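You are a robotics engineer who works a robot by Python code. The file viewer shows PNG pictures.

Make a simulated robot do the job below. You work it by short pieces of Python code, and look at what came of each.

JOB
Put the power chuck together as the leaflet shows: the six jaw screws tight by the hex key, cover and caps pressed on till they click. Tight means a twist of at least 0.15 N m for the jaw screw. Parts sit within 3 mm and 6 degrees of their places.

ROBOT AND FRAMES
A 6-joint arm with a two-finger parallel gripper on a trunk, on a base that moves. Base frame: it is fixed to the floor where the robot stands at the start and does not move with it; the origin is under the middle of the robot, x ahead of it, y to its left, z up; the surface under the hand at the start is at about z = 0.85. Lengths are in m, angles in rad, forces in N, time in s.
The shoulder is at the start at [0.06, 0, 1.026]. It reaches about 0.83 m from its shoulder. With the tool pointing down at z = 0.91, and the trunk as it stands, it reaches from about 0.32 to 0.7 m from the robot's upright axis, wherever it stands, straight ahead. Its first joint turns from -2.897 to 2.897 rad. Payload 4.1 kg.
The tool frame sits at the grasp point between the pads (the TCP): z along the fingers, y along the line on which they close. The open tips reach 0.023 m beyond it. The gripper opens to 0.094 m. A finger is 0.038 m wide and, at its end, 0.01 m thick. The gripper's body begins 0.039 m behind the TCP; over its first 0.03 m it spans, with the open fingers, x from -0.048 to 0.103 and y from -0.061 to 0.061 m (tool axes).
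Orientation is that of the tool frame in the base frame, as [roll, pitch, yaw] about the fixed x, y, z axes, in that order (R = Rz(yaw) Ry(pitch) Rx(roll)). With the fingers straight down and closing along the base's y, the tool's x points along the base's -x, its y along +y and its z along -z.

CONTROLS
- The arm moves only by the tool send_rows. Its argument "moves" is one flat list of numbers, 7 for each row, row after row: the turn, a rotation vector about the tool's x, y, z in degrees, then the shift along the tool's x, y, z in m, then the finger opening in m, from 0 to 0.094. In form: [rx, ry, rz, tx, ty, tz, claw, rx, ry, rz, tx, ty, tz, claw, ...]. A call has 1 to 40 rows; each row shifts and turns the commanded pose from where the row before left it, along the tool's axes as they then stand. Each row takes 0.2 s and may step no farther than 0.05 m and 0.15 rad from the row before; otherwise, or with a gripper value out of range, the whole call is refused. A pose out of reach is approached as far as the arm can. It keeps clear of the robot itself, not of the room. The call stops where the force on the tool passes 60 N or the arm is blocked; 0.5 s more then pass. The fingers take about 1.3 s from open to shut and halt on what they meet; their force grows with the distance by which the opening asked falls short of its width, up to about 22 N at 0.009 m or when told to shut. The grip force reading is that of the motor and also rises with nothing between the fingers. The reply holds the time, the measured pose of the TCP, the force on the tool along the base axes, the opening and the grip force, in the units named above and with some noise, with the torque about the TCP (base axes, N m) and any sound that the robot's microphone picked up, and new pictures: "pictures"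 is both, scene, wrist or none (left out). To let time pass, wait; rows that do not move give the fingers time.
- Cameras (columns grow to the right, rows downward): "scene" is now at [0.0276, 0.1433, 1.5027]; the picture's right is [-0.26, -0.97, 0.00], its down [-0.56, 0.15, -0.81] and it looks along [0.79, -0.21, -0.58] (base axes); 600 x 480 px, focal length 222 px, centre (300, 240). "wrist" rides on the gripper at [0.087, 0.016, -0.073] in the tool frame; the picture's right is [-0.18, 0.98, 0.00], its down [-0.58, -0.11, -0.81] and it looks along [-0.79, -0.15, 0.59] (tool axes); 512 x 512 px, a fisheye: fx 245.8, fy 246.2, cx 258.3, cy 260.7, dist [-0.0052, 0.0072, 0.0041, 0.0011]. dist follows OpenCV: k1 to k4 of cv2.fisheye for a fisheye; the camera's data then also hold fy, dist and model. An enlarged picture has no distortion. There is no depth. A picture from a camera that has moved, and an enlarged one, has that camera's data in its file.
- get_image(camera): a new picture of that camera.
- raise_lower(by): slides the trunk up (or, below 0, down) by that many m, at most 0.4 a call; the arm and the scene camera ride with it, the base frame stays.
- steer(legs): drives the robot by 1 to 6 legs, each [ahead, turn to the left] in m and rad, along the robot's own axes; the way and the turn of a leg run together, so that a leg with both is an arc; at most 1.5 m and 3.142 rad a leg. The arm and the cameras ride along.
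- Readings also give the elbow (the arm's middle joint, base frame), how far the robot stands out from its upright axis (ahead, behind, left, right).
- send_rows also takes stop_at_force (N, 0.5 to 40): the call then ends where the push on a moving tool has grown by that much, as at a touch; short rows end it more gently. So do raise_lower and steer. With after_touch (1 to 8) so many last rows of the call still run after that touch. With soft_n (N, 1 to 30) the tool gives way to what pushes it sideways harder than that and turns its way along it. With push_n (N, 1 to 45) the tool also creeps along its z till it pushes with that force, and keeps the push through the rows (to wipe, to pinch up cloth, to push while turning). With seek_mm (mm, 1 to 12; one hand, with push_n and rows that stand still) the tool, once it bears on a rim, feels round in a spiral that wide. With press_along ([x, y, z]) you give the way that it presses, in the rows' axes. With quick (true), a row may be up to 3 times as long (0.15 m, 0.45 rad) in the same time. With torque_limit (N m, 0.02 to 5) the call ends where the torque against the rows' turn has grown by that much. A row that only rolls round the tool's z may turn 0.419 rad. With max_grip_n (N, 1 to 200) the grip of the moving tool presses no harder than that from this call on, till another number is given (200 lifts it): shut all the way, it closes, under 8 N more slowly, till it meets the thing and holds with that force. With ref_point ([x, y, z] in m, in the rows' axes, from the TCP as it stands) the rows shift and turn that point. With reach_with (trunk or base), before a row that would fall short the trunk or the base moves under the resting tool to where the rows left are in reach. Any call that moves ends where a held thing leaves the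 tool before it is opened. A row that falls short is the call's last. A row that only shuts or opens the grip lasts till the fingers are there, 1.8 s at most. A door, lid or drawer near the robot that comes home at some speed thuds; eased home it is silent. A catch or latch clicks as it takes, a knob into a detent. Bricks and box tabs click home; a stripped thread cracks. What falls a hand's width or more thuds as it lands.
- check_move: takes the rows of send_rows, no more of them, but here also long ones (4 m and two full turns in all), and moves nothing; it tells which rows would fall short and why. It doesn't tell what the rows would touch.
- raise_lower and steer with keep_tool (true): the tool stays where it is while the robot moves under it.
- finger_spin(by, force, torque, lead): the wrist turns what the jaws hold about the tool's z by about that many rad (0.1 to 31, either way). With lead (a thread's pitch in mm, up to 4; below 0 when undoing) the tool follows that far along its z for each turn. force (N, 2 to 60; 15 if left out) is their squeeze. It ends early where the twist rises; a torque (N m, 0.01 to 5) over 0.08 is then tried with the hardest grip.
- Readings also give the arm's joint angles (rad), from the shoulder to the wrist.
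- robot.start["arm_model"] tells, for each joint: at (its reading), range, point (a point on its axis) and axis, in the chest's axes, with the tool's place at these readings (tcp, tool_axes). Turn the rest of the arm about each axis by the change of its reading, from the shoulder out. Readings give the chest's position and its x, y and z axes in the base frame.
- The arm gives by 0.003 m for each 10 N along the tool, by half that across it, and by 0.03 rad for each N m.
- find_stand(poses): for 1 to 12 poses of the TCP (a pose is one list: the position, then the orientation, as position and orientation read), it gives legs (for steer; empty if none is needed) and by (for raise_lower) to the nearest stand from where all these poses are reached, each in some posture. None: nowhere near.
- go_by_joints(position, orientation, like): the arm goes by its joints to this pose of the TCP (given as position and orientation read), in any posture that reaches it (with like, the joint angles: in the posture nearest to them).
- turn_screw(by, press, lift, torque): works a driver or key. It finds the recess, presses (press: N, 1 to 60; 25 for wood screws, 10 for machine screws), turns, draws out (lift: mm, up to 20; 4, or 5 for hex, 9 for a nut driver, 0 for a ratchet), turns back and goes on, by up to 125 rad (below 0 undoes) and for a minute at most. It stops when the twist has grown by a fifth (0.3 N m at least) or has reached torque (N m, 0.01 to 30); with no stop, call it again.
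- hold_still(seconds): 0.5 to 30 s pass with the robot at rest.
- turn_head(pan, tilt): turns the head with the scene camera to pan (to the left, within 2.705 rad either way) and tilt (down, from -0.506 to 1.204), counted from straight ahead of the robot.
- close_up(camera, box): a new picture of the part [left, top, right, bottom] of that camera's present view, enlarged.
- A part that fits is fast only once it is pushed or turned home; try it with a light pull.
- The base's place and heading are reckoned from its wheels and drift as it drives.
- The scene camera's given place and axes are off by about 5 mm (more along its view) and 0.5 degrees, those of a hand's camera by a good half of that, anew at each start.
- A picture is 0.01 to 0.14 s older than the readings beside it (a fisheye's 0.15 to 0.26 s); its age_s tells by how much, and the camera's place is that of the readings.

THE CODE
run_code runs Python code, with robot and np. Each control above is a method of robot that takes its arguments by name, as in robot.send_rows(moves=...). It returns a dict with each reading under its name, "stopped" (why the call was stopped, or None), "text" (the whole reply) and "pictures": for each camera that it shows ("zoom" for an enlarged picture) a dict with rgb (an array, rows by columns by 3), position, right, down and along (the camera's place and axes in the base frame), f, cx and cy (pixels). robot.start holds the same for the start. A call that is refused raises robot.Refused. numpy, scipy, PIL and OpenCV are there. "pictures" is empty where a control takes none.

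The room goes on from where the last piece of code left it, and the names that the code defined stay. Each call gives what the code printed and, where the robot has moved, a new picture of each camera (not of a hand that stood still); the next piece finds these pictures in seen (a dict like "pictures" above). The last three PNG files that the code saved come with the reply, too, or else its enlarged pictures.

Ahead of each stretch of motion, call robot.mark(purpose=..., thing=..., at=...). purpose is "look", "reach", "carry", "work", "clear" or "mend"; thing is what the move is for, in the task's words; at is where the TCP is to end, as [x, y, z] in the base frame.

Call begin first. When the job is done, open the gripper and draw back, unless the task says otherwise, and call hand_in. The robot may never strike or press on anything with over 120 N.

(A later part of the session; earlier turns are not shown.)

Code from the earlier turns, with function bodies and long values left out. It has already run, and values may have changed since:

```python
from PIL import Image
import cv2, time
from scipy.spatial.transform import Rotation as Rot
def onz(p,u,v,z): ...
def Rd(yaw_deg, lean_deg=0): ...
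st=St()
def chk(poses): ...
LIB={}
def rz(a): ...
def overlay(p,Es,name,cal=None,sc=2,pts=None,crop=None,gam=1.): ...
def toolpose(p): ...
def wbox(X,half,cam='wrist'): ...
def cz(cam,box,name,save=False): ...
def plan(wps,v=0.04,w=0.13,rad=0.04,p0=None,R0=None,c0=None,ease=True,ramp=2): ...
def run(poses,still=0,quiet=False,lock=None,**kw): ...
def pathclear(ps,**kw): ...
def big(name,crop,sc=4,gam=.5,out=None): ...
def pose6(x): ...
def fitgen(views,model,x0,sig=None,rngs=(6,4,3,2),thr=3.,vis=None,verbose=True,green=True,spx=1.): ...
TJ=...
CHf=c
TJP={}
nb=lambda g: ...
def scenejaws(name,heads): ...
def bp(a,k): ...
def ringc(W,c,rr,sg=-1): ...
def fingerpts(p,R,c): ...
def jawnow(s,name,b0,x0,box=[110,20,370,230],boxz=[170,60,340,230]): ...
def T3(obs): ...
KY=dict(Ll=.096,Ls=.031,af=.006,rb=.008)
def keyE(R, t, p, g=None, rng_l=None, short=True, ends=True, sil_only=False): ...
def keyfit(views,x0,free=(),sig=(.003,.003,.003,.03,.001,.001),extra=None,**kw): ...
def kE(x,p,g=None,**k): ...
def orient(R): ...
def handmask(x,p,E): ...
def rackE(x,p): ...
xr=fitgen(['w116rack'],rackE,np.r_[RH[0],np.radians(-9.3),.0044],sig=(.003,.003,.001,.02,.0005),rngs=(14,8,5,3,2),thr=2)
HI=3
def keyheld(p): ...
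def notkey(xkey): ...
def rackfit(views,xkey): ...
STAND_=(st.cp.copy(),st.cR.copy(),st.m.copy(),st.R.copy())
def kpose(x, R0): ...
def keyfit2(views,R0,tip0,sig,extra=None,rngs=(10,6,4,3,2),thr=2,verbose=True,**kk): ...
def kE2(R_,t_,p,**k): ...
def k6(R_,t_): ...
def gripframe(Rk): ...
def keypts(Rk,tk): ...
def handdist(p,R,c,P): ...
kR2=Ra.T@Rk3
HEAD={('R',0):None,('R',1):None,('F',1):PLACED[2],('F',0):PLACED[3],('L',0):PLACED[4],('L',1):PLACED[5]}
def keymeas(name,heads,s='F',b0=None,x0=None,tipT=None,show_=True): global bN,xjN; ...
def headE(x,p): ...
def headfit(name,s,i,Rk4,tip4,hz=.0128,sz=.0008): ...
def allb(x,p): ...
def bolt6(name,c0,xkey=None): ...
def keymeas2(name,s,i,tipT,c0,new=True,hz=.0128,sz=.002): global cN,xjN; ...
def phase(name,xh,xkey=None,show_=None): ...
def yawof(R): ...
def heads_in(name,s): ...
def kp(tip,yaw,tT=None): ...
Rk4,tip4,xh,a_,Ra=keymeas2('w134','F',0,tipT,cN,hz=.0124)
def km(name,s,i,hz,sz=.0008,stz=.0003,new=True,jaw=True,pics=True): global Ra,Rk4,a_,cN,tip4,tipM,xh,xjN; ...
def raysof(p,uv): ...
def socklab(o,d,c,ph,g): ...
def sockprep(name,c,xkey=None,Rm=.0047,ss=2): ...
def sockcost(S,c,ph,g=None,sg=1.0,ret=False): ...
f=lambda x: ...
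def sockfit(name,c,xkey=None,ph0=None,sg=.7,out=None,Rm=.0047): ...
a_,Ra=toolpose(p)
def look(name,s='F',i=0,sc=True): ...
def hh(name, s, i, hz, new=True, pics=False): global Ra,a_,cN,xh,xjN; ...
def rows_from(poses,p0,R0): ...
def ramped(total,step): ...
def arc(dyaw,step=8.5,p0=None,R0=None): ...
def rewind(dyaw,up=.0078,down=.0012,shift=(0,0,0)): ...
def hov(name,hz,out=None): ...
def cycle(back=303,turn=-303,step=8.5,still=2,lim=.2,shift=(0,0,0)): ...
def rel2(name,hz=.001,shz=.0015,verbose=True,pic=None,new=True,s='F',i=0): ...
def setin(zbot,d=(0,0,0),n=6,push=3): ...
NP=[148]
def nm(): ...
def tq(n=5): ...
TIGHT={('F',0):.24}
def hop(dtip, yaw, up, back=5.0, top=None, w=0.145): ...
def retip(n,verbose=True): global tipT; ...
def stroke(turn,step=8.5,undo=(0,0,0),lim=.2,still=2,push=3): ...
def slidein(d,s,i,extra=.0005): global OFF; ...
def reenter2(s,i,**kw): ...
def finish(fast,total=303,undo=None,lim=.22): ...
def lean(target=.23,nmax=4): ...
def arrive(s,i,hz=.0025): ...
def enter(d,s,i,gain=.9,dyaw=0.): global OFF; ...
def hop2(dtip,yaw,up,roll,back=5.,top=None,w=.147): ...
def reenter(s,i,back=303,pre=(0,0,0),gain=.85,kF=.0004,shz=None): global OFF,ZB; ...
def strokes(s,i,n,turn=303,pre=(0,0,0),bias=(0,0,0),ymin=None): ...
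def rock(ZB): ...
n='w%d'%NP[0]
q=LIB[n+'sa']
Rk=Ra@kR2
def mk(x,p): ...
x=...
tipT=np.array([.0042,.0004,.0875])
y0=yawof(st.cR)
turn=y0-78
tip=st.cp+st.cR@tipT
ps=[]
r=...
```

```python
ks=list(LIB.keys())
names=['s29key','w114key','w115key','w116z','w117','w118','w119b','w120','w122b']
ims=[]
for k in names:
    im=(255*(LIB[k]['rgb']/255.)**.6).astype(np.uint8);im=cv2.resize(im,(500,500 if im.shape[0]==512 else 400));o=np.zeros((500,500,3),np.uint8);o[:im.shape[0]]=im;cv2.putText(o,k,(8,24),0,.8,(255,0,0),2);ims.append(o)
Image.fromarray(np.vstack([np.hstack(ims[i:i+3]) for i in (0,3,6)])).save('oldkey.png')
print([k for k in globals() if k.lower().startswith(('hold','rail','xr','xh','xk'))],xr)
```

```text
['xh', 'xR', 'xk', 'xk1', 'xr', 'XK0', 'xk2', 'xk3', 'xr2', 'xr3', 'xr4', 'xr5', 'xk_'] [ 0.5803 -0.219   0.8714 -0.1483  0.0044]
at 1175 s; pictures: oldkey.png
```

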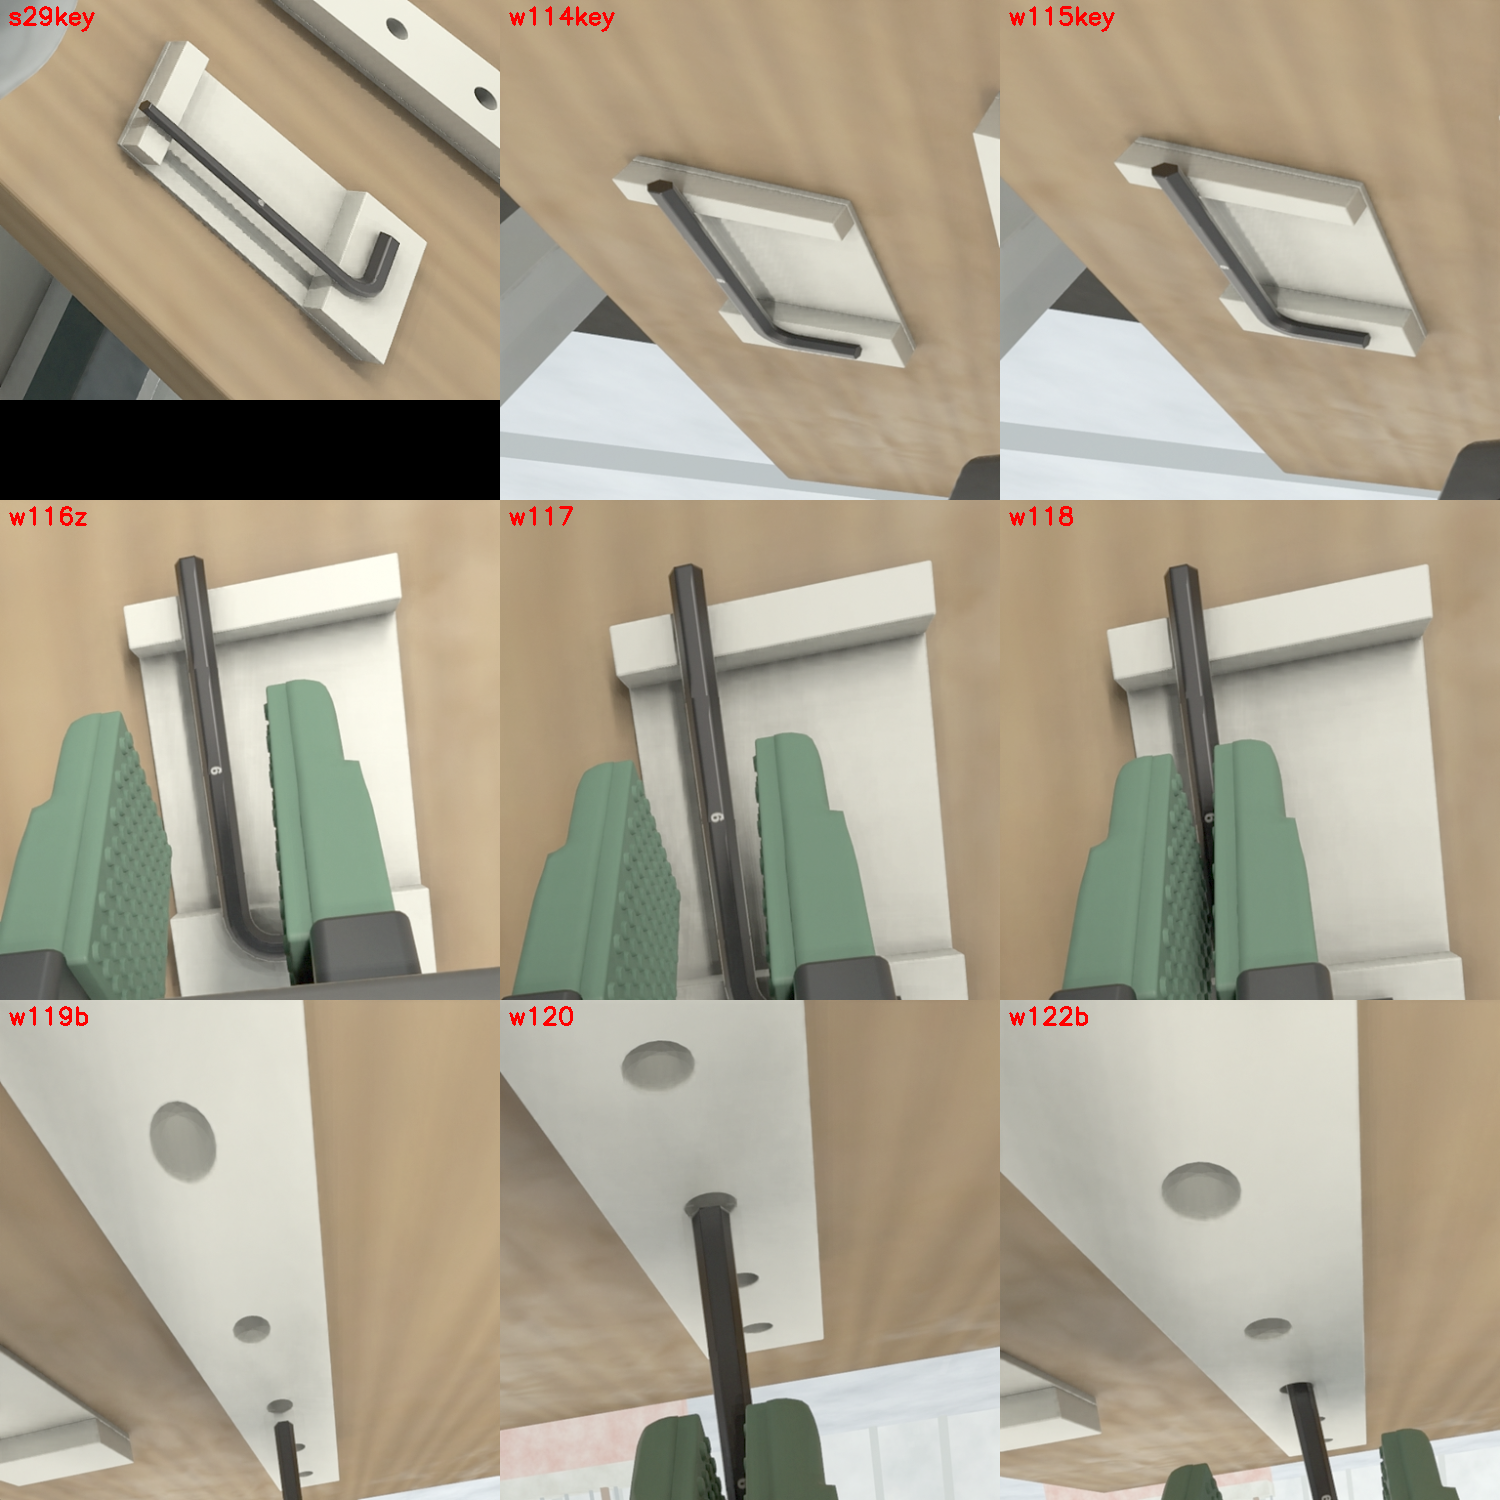

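```python
tipT=np.array([.0018,.0003,.0900])
ps=arc(5,step=3.);p1,R1=ps[-1][0],ps[-1][1];t1=p1+R1@tipT
hole=np.array([.5645,-.3265,.8714]);Rg=Rd(166.)
def viaT(t,R): return (np.array(t)-R@tipT,R,0.)
ps+=[(p1+[0,0,u],R1,0.) for u in (.002,.005)]
ps+=plan([(p1+[0,0,.032],R1,0.),viaT([.585,-.285,.955],Rd(140)),viaT(hole+[0,0,.05],Rg),viaT(hole+[0,0,.016],Rg)],v=.022,w=.14,rad=.03,p0=ps[-1][0],R0=R1,c0=0.)
print(len(ps));chk(ps[:40]);pathclear(ps);print(np.round(np.array([p+R@tipT for p,R,c in ps[::2]]),3))
robot.mark(purpose='carry',thing='hex key to the rack, to change the grip for laying it back',at=[float(v) for v in ps[-1][0]])
r=run(ps,still=3,pictures='none')
n=nm();cz('wrist',[215,105,300,190],n);cz('wrist',[150,40,350,240],n+'b');cz('scene',wbox(hole+[0,0,.04],40,'scene'),n+'s')
big(n,[0,0,512,512],sc=2,gam=.6,out=n+'_w');big(n+'s',[0,0,600,480],sc=2,gam=.6,out=n+'_s')
```

```text
28
every row is in reach
min clearance (0.204, 'hand') ik err 0.0 end q [ 1.29  0.83  0.    1.41  0.    0.9  -0.57]
[[ 0.674 -0.089  0.968]
 [ 0.674 -0.089  0.968]
 [ 0.674 -0.089  0.973]
 [ 0.674 -0.089  0.99 ]
 [ 0.665 -0.11   0.995]
 [ 0.652 -0.138  0.989]
 [ 0.64  -0.164  0.983]
 [ 0.628 -0.19   0.977]
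 [ 0.616 -0.216  0.971]
 [ 0.604 -0.243  0.965]
 [ 0.592 -0.27   0.958]
 [ 0.579 -0.296  0.945]
 [ 0.567 -0.321  0.922]
 [ 0.564 -0.326  0.895]]
t 1181.5 p [ 0.566  -0.3275  0.9778] yaw 166.02 z-axis [ 0.0015 -0.0032 -1.    ] F [0.9, 0.6, -0.3] T [0.0, 0.01, 0.03] w 0.0056 gf 21.8  
   > mean force: [-0.11, 0.05, -0.09]
   cam-cmd [-0.6 -1.1  1. ] tcp-cmd [0.2 0.3 0. ] deg [-0.19 -0.08  0.02] q [1.288, 0.836, 0.0, 1.401, 0.0, 0.902, -0.567] chest z 1.1533
at 1182 s; pictures: scene, wrist, w221_w.png, w221_s.png
```

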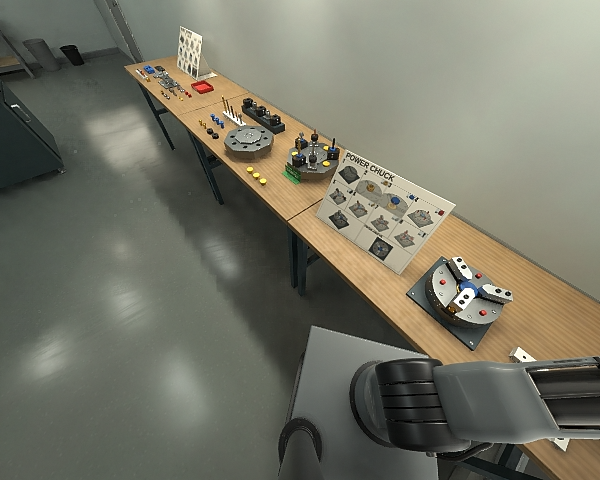

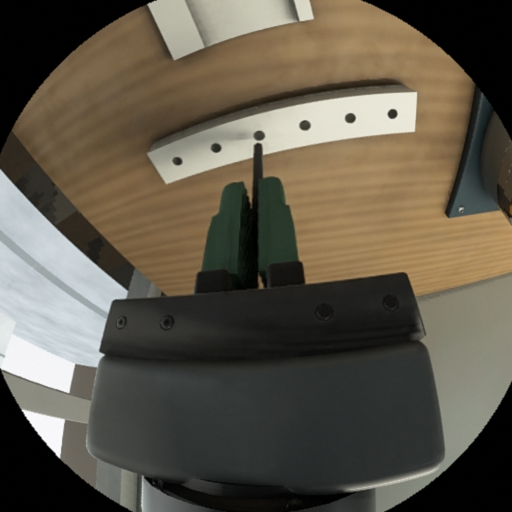

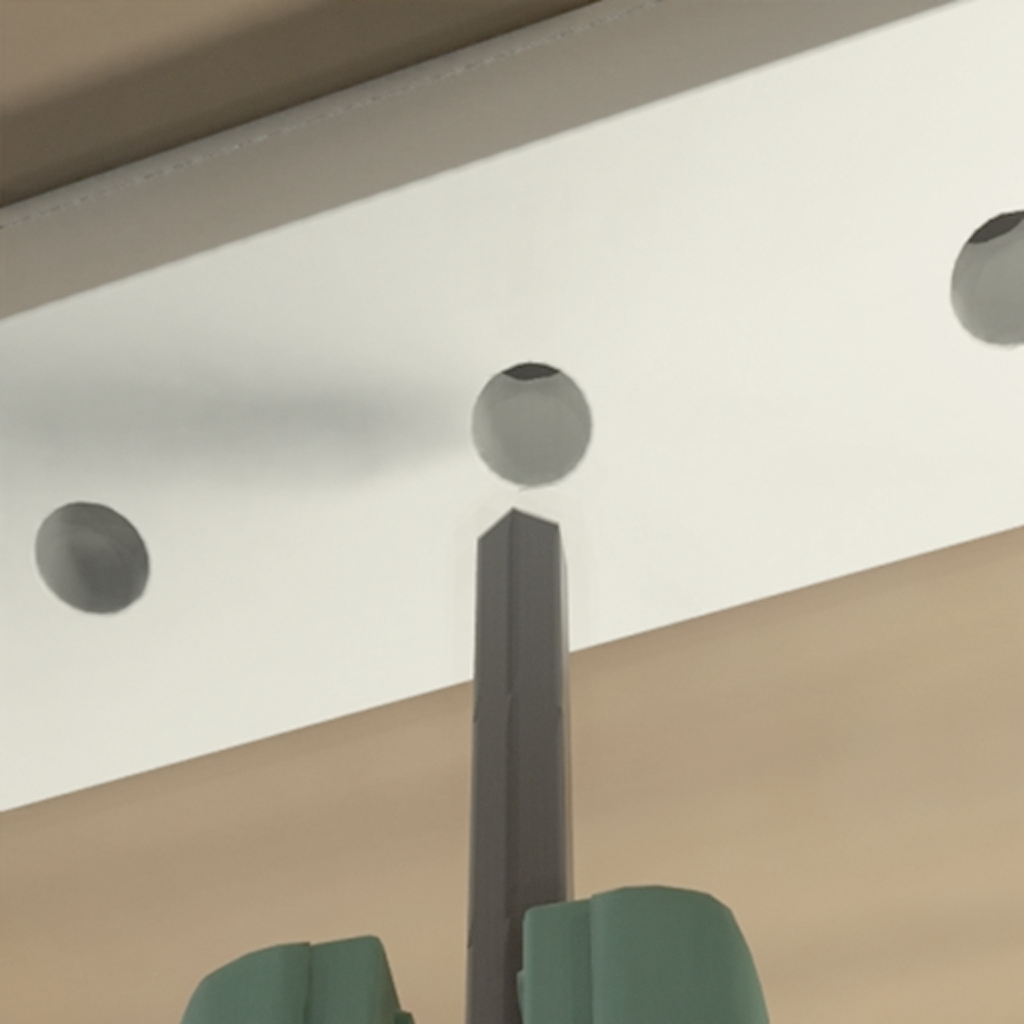

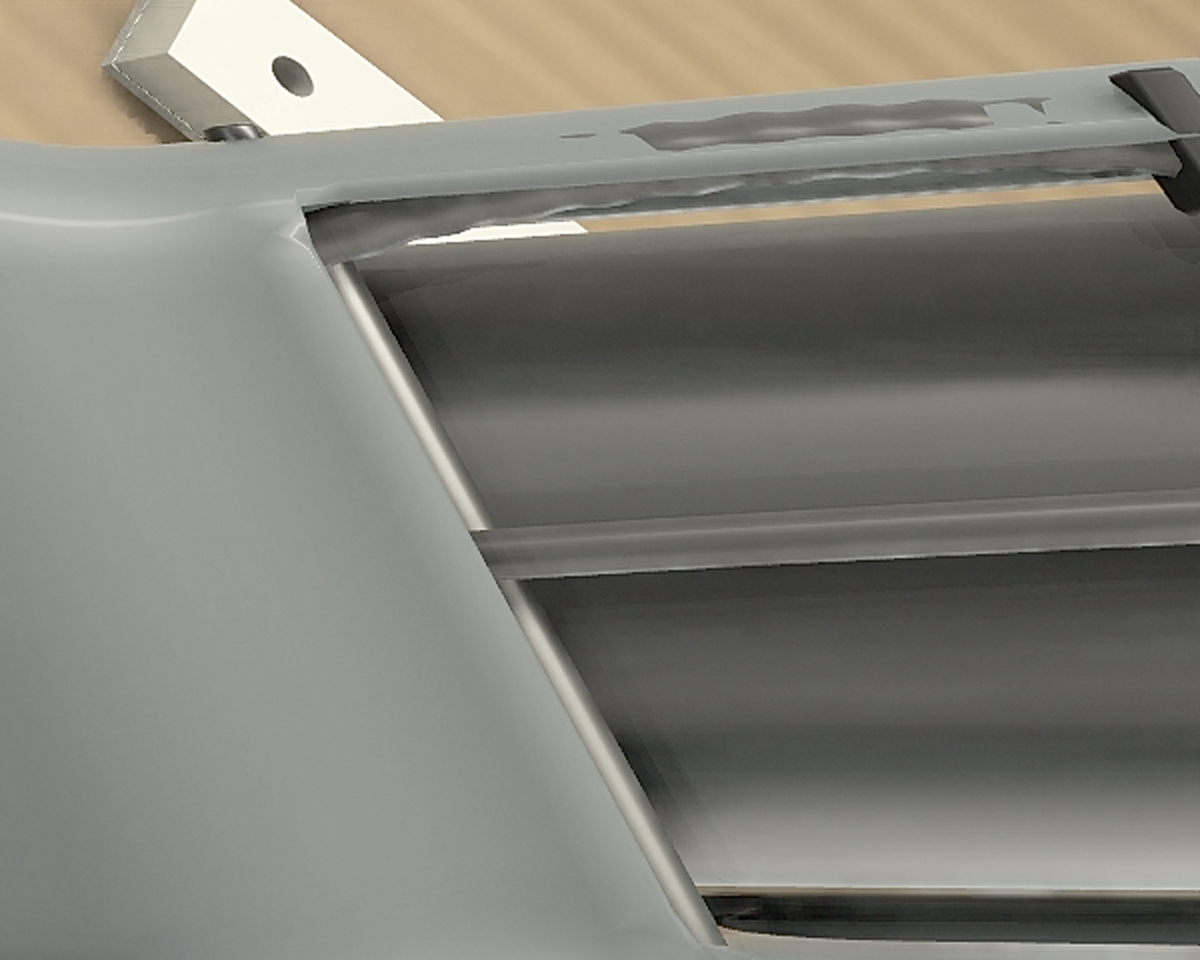

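```python
p=LIB[n];a,R=toolpose(p);tw=retip(n);tip=a+R@tipT;Rk=R@kR2;xk_=k6(Rk,tip-Rk[:,1]*KY['Ll'])
xr6=rackfit([n,n+'b'],xk_);hh_=xr6[:3]+rz(xr6[3])@np.array([0,-.0364*HI,0]);print(hh_,tip,(tip-hh_)*1e3)
m=nm();cz('scene',wbox(np.r_[CHf[:2],.94],58,'scene'),m+'s')
heads=[HEAD[k]-[0,0,.0045] for k in HEAD]
cS,JS=scenejaws(m+'s',heads);print(TJ)
big(m+'s',[0,0,600,480],sc=2,gam=.7,out=m+'_s')
```

```text
tip in tool [ 1.54  0.42 90.  ] was [ 1.8  0.3 90. ] twist 0.3
fit [ 0.5801 -0.2181  0.8696 -0.1456  0.0045] [61, 120] med px 0.25
[ 0.5643 -0.3261  0.8696] [ 0.5648 -0.327   0.8877] [ 0.5073 -0.889  18.1401]
fit [ 0.6441 -0.0077  0.9193 -0.1486  0.0746] [106] med px 0.37
F rear [103.74  -0.89] yaw -1.36
L rear [101.04   1.56] yaw -1.33
R rear [101.09  -2.3 ] yaw -1.07
{'L': 0.0808, 'a': np.float64(0.015847230982688698), 'H': 0.0279, 'ln': np.float64(0.013939308095384103), 'an': np.float64(0.0048698016646809865), 'hr': np.float64(0.006257491659606623), 'gs': np.float64(0.0067861292644147775), 'x1': -0.01475, 'x2': -0.0408, 'rh': np.float64(0.004549324071437392)}
at 1182 s; pictures: a.png, w222_s.png
```

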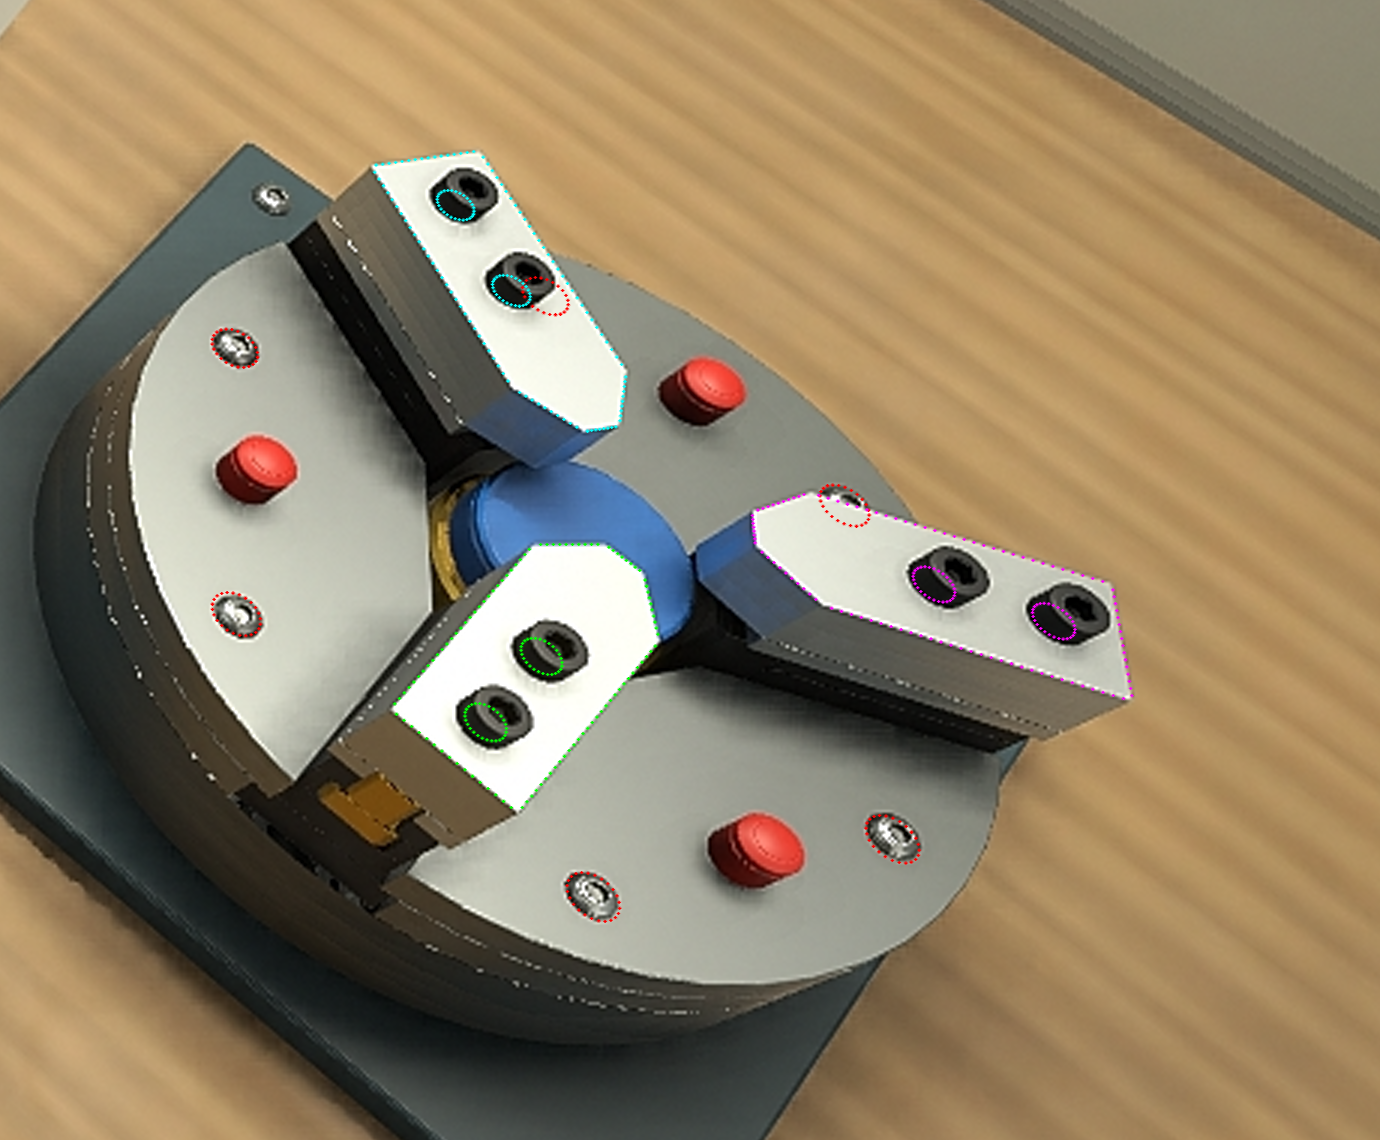

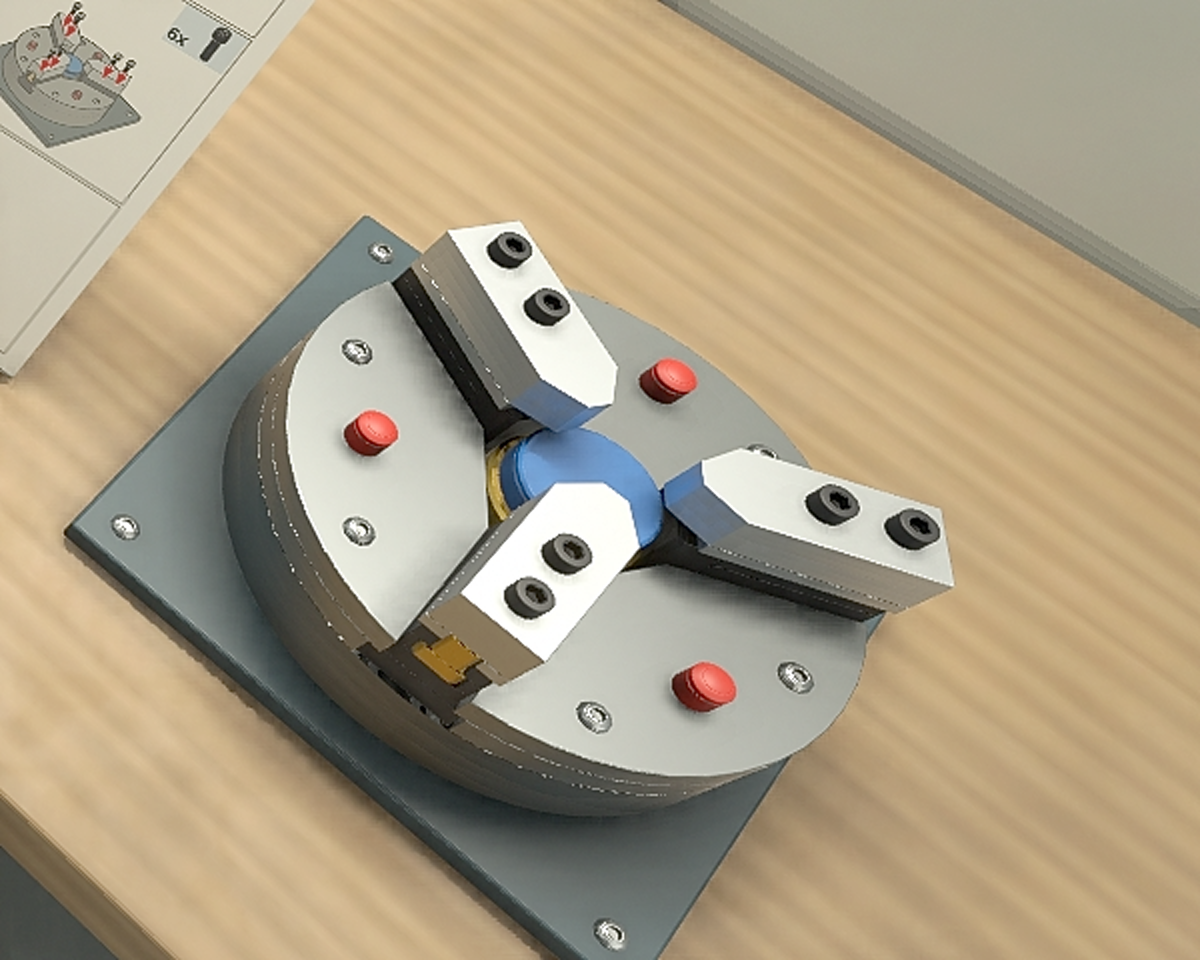

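```python
Rg=Rd(171.);tg=np.r_[hh_[:2]+[-.0004,.0001],0]
ps=plan([viaT(tg+[0,0,.877],Rg),viaT(tg+[0,0,.858],Rg),viaT(tg+[0,0,.849],Rg)],v=.0045,w=.05,rad=.003)
print(len(ps))
robot.mark(purpose='carry',thing='hex key, stood in the rack to change the grip',at=[float(v) for v in viaT(tg+[0,0,.8534],Rg)[0]])
r=run(ps,still=0,stop_at_force=2.5,pictures='none')
print('tip',st.cp+st.cR@tipT,st.m+st.R@tipT)
n=nm();cz('wrist',[215,105,300,190],n);big(n,[0,0,512,512],sc=2,gam=.6,out=n+'_w')
```

```text
11
t 1183.3 p [ 0.5653 -0.3267  0.9637] yaw 171.14 z-axis [ 0.0027  0.0003 -1.    ] F [0.3, -0.6, 1.3] T [-0.03, 0.01, 0.05] w 0.0056 gf 21.9 STOP: stopped in row 6: the force on the tool changed by as much as was asked; the commanded pose now lies on the row's line, as far along as the tool got
   cam-cmd [ 2.  -0.8 24.9] tcp-cmd [ 1.4 -0.6 24.5] deg [ 0.02 -0.15  0.14] q [1.286, 0.862, 0.0, 1.403, 0.0, 0.874, -0.656] chest z 1.1533
tip [ 0.5639 -0.326   0.8737] [ 0.5658 -0.3267  0.8737]
at 1183 s; pictures: scene, wrist, w223_w.png
```

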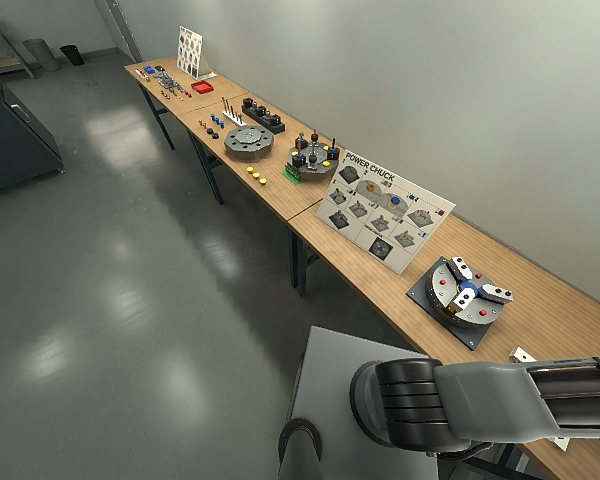

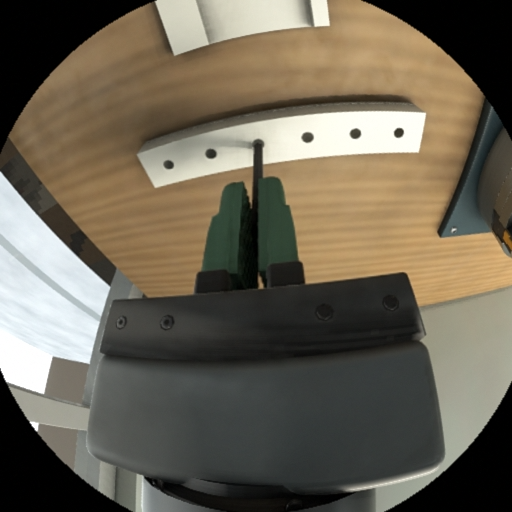

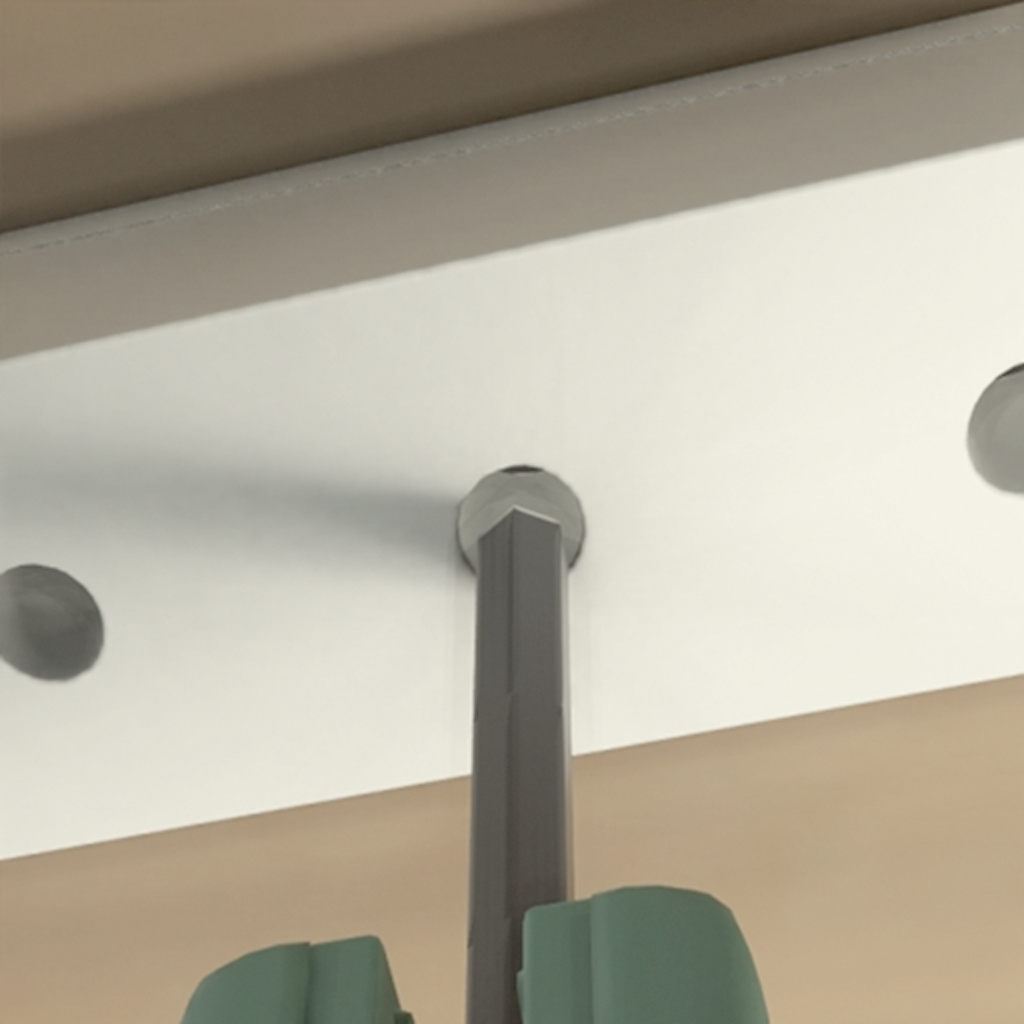

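```python
p=LIB[n];a,R=toolpose(p);tipT=np.array([.0003,.0002,.0923]);retip(n);tip=a+R@tipT
hc=onz(p,521/2,527/2,tip[2]);d=hc-tip;print(d*1e3,d@R*1e3)
t0=st.cp+st.cR@tipT;tg=t0+np.r_[d[:2],0];Rg=st.cR
ps=[viaT(t0+[0,0,.0012],Rg),viaT(tg+[0,0,.0012],Rg)]+plan([viaT(tg-[0,0,.021],Rg)],v=.004,p0=viaT(tg+[0,0,.0012],Rg)[0],R0=Rg,c0=0.)
r=run(ps,still=0,stop_at_force=3,pictures='none')
print('sank',(t0-(st.m+st.R@tipT))*1e3)
n=nm();cz('wrist',[215,105,300,190],n);big(n,[100,100,412,412],sc=2,gam=.6,out=n+'_w')
```

```text
tip in tool [ 0.36  0.26 92.3 ] was [ 0.3  0.2 92.3] twist 0.5
[-2.2405  0.4857  0.    ] [ 2.2886  0.1347 -0.0059]
t 1185.9 p [ 0.5631 -0.3262  0.9447] yaw 171.11 z-axis [ 0.0003 -0.0012 -1.    ] F [0.1, 0.3, 0.0] T [0.04, 0.04, -0.01] w 0.0056 gf 21.9 STOP: stopped in row 10: the force on the tool changed by as much as was asked; the commanded pose now lies on the row's line, as far along as the tool got
   cam-cmd [3.  0.2 2.6] tcp-cmd [1.1 1.  1.4] deg [-0.07 -0.02  0.11] q [1.286, 0.894, 0.0, 1.41, 0.0, 0.84, -0.656] chest z 1.1533
sank [ 0.1527 -0.9693 19.0294]
at 1186 s; pictures: scene, wrist, w224_w.png
```

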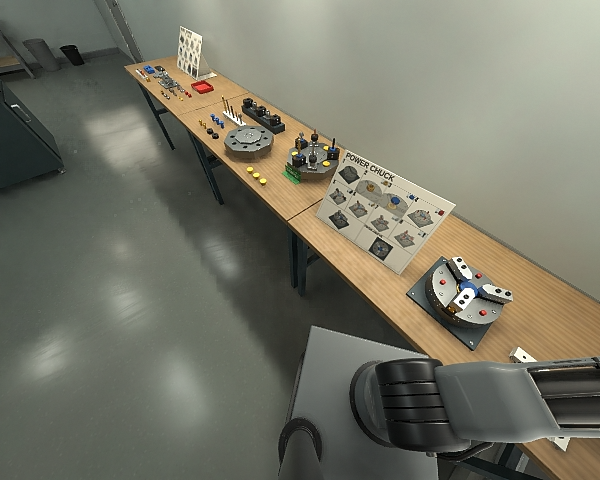

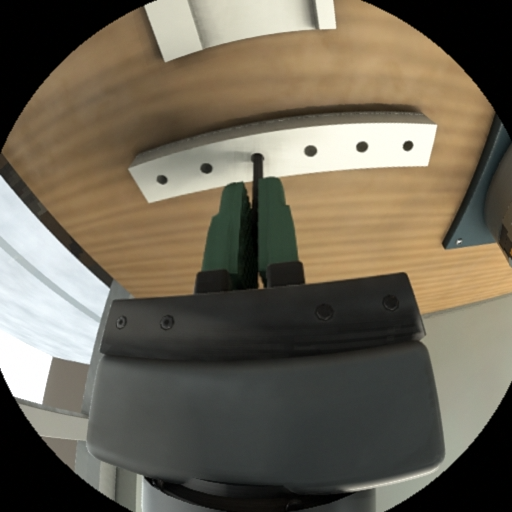

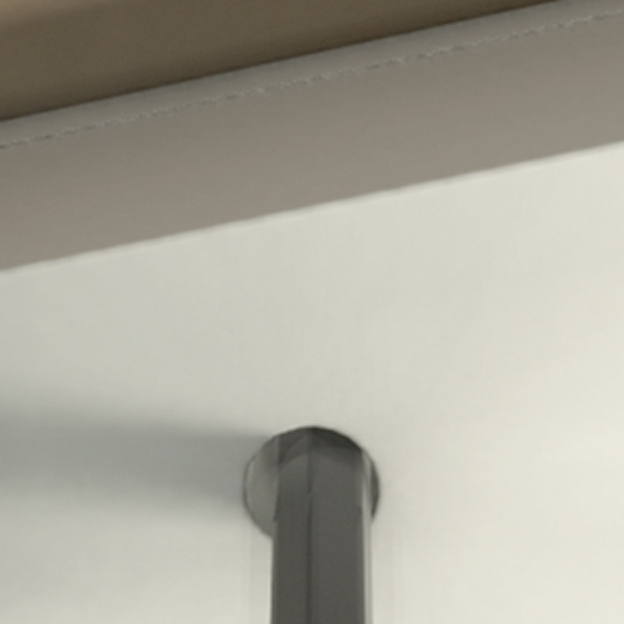

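```python
def keystand(lean,az,leanaz=None,h=None):
    h=hh_ if h is None else h;leanaz=az if leanaz is None else leanaz
    X=np.array([np.cos(np.radians(az)),np.sin(np.radians(az)),0]);R_=np.c_[X,[0,0,-1.],np.cross(X,[0,0,-1.])]
    ax=np.array([-np.sin(np.radians(leanaz)),np.cos(np.radians(leanaz)),0]);R_=Rot.from_rotvec(ax*np.radians(lean)).as_matrix()@R_
    mid=np.r_[h[:2],.862];tp=mid+R_[:,1]*.009;return R_,tp-R_[:,1]*KY['Ll']
KP=np.vstack([keypts(*keystand(7,az,la)) for az,la in ((-8.6,-8.6),(-22,-35),(5,18))])
p0=st.cp.copy()
ps=[(p0,st.cR,.044)]+plan([(p0+[0,0,.034],st.cR,.044)],v=.012,c0=.044)
print([round(handdist(p,R,c,KP),4) for p,R,c in ps])
robot.mark(purpose='clear',thing='hex key, left standing in the rack for a new grip',at=[float(v) for v in ps[-1][0]])
r=run(ps,still=3,pictures='none')
n=nm();cz('wrist',[205,115,315,265],n);cz('wrist',[150,40,350,240],n+'b');big(n,[0,0,512,512],sc=2,gam=.5,out=n+'_w')
```

```text
[np.float64(0.0146), np.float64(0.0146), np.float64(0.0146), np.float64(0.0147), np.float64(0.0173), np.float64(0.0195)]
t 1188.4 p [ 0.5635 -0.3261  0.9788] yaw 171.10 z-axis [-0.0009 -0.0008 -1.    ] F [0.1, 0.0, 0.2] T [0.04, 0.0, -0.01] w 0.0436 gf 0.0  
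   > mean force: [0.19, 0.15, 0.1]
   cam-cmd [ 0.6  0.4 -0.5] tcp-cmd [1.2 0.2 1.3] deg [-0.04  0.05  0.1 ] q [1.286, 0.826, 0.0, 1.417, 0.0, 0.897, -0.656] chest z 1.1533
at 1188 s; pictures: scene, wrist, w225_w.png
```

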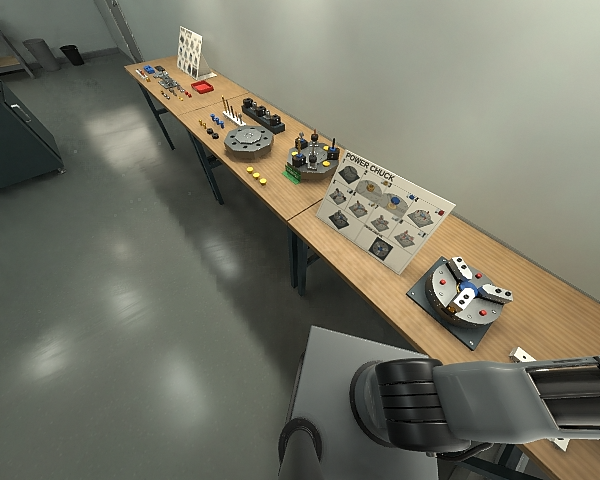

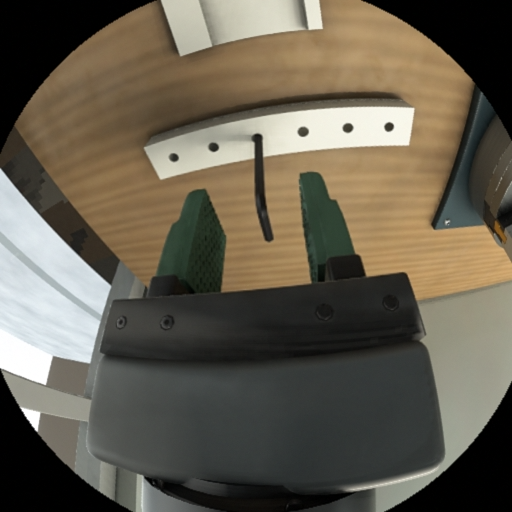

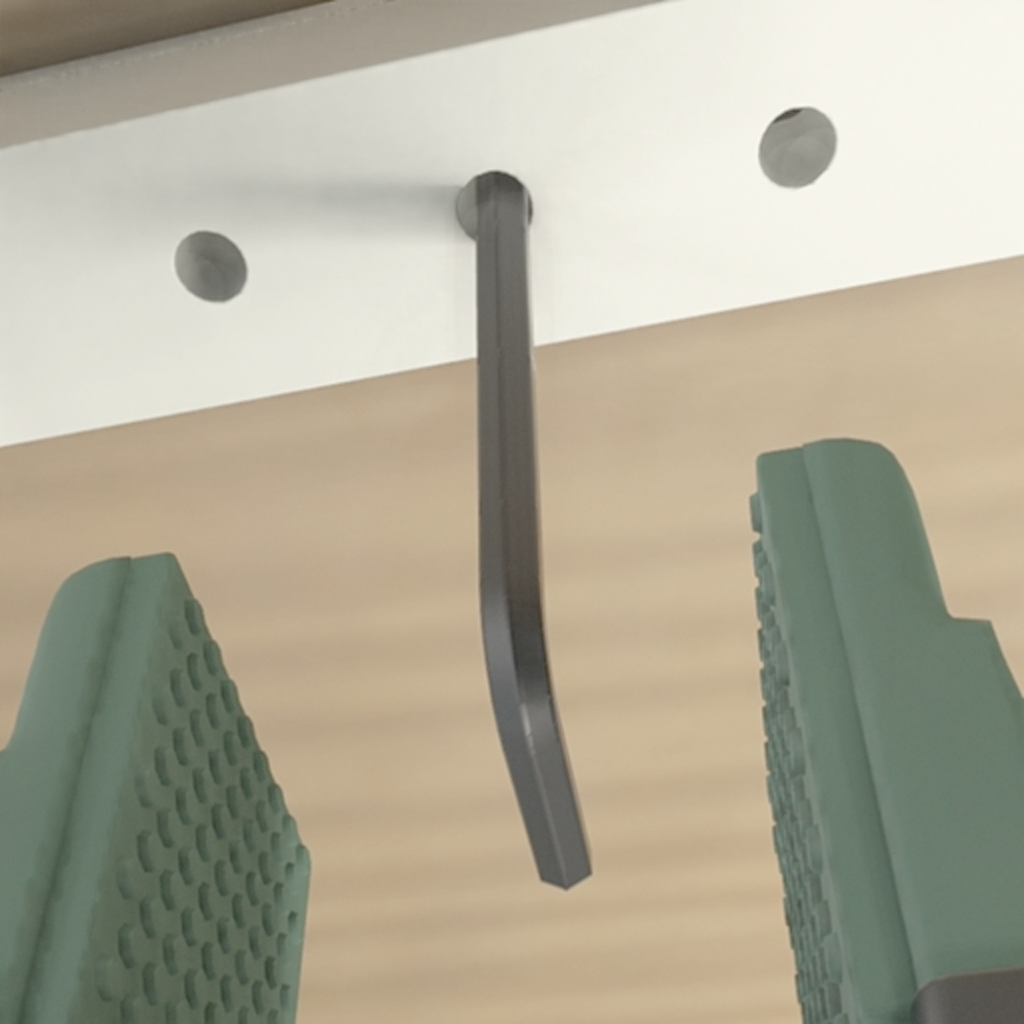

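```python
p=LIB[n];R0k,t0k=keystand(6,-8.6)
xr7=rackfit([n,n+'b'],k6(R0k,t0k));h7=xr7[:3]+rz(xr7[3])@np.array([0,-.0364*HI,0]);print(h7)
def kst(x,h):
    X=np.array([np.cos(x[2]),np.sin(x[2]),0]);R_=Rot.from_rotvec([x[0],x[1],0]).as_matrix()@np.c_[X,[0,0,-1.],np.cross(X,[0,0,-1.])]
    tp=h+[x[3],x[4],-.0095+x[5]]+R_[:,1]*.009;return R_,tp-R_[:,1]*KY['Ll']
def fitstand(views,h,x0,sig=(.05,.05,.2,.0005,.0005,.001),rngs=(25,16,10,6,3,2)):
    mdl=lambda x,p:keyE(*kst(x,h),p,KY,rng_l=(.01,.068),short=True,ends=True,sil_only=True)
    x=fitgen(views,mdl,x0,sig=sig,rngs=rngs,thr=2,vis=lambda x,p,E:(E[:,6]>0)&(E[:,2]>h[2]+.003)&handmask(x,p,E))
    print('lean about x,y',np.degrees(x[:2]).round(1),'short arm az %.1f'%np.degrees(x[2]),'shift',np.round(x[3:]*1e3,2));return x,mdl
xs,mdl=fitstand([n],h7,np.array([0,.1,-.1,0,0,0]))
overlay(p,[mdl(xs,p)],n+'_f',sc=2,gam=.5)
```

```text
fit [ 0.5796 -0.2188  0.8697 -0.1477  0.0044] [58, 107] med px 0.24
[ 0.5635 -0.3268  0.8697]
fit [ 0.0272  0.1256 -0.1429  0.0006  0.0003  0.0013] [79] med px 0.27
lean about x,y [1.6 7.2] short arm az -8.2 shift [0.61 0.28 1.27]
at 1188 s; pictures: w225_f.png
```

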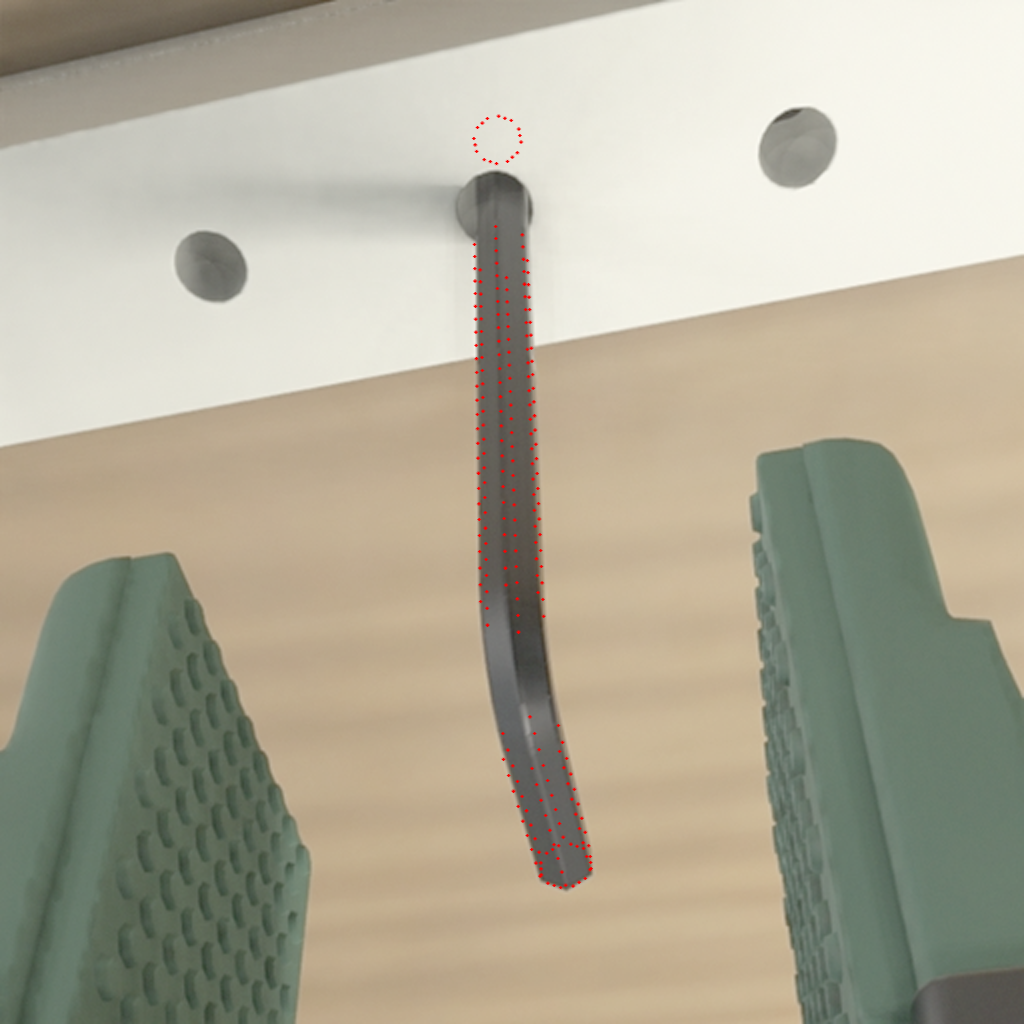

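```python
h7b=h7+[0.,0,.0008]
Rk_,tk_=kst(xs,h7);KP=keypts(Rk_,tk_)
kRi=np.array([[0,.70711,.70711],[1,0,0],[0,.70711,-.70711]]);kti=np.array([-.0315,0,-.0053])+.0012*np.array([-.7071,0,.7071])
Rg=Rk_@kRi.T;pg=tk_-Rg@kti;print(pg,Rg,STAND_[0])
th=np.linspace(0,2*np.pi,120);CP=[np.c_[CHf[0]+r_*np.cos(th),CHf[1]+r_*np.sin(th),0*th+z] for r_,z in ((.101,.921),(.101,.90),(.101,.88),(.08,.93),(.06,.935))]
for s in 'FLR':
    R_,t_=pose6(TJP[s]);g=np.array([[x,y,z] for x in np.linspace(-.081,.002,12) for y in (-.017,0,.017) for z in (0,.015,.028,.037)]);CP.append(g@R_.T+t_)
CP=np.vstack(CP)
RP=np.array([xr7[:3]+rz(xr7[3])@[x,y,.002] for x in (-.016,0,.016) for y in np.linspace(.02,-.2,45)])
pre=pg-Rg[:,2]*.03
ps=plan([(np.array([.572,-.298,.976]),Rot.from_matrix(st.cR).as_matrix() @ Rot.from_rotvec(.55*Rot.from_matrix(st.cR.T@Rg).as_rotvec()).as_matrix(),.044),(pre,Rg,.04)],v=.015,w=.14,rad=.02)
ps2=plan([(pg,Rg,.034)],v=.01,p0=pre,R0=Rg,c0=.04)
for P,l in ((KP,'key'),(CP,'chuck'),(RP,'rack')): print(l,[int(1e3*handdist(p,R,c,P)) for p,R,c in ps+ps2])
chk(ps+ps2);pathclear(ps+ps2)
```

```text
[ 0.574  -0.3085  0.9174] [[ 0.0126  0.9818 -0.1897]
 [ 0.719  -0.1407 -0.6806]
 [-0.6949 -0.1278 -0.7076]] [ 0.5672 -0.3061  0.9189]
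key [24, 23, 22, 22, 21, 21, 20, 20, 19, 16, 13, 12, 12, 13, 13, 13, 13, 13, 13, 13]
chuck [175, 174, 169, 159, 147, 136, 124, 105, 88, 72, 57, 44, 37, 34, 35, 36, 40, 44, 47, 49]
rack [82, 80, 77, 74, 72, 68, 64, 60, 56, 52, 47, 41, 37, 36, 34, 30, 25, 18, 13, 10]
every row is in reach
min clearance (0.307, 'fore') ik err 0.0 end q [ 1.03  0.94  0.    1.63 -1.26  0.79  2.15]
at 1188 s; pictures: scene, wrist
```

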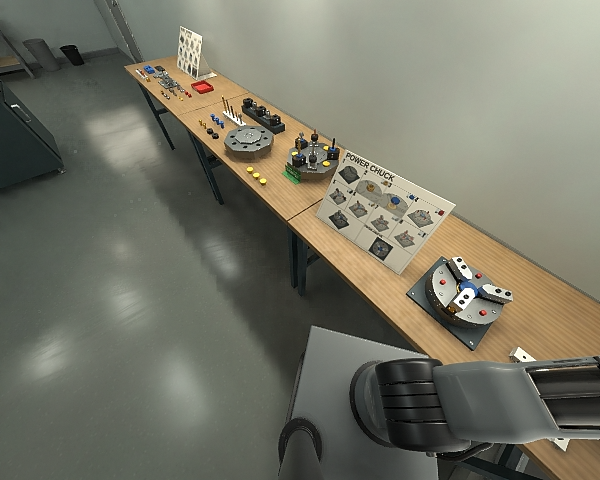

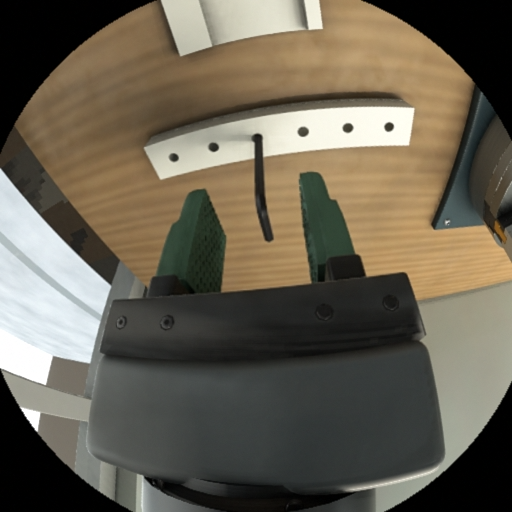

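```python
robot.mark(purpose='reach',thing='hex key standing in the rack',at=[float(v) for v in pg])
r=run(ps,still=3,pictures='none')
n2=nm();cz('wrist',[190,110,330,290],n2);cz('wrist',[150,40,350,240],n2+'b')
xr8=rackfit([n2+'b'],k6(Rk_,tk_));h8=xr8[:3]+rz(xr8[3])@np.array([0,-.0364*HI,0]);print(h8)
xs2,mdl=fitstand([n2],h8,xs,sig=(.01,.02,.03,.001,.001,.001),rngs=(16,10,6,3,2))
overlay(LIB[n2],[mdl(xs2,LIB[n2]),rackE(xr8,LIB[n2])],n2+'_f',sc=2,gam=.5)
Rk2_,tk2_=kst(xs2,h8);Rg2=Rk2_@kRi.T;pg2=tk2_-Rg2@kti;print(pg2,(pg2-pg)@Rg*1e3,Rot.from_matrix(Rg.T@Rg2).as_rotvec(degrees=True))
```

```text
t 1191.9 p [ 0.5799 -0.2876  0.9386] yaw 89.20 z-axis [-0.1851 -0.6815 -0.708 ] F [0.8, -0.5, -0.5] T [0.0, 0.0, 0.01] w 0.0407 gf 0.3  
   > mean force: [0.4, -0.07, -0.16]
   cam-cmd [0.6 1.4 0.1] tcp-cmd [ 0.4  1.1 -0.3] deg [ 0.   -0.09  0.29] q [0.981, 0.876, 0.0, 1.679, -1.222, 0.819, 2.138] chest z 1.1533
fit [ 0.579  -0.22    0.8706 -0.1448  0.0044] [70] med px 0.01
[ 0.5632 -0.328   0.8706]
fit [ 0.0258  0.0958 -0.1395  0.0001  0.0003  0.0022] [67] med px 0.07
lean about x,y [1.5 5.5] short arm az -8.0 shift [0.1  0.33 2.17]
[ 0.5714 -0.3096  0.9194] [-2.1848 -2.612  -0.1574] [-1.3561  0.1625  1.0496]
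at 1192 s; pictures: scene, wrist, w226_f.png
```

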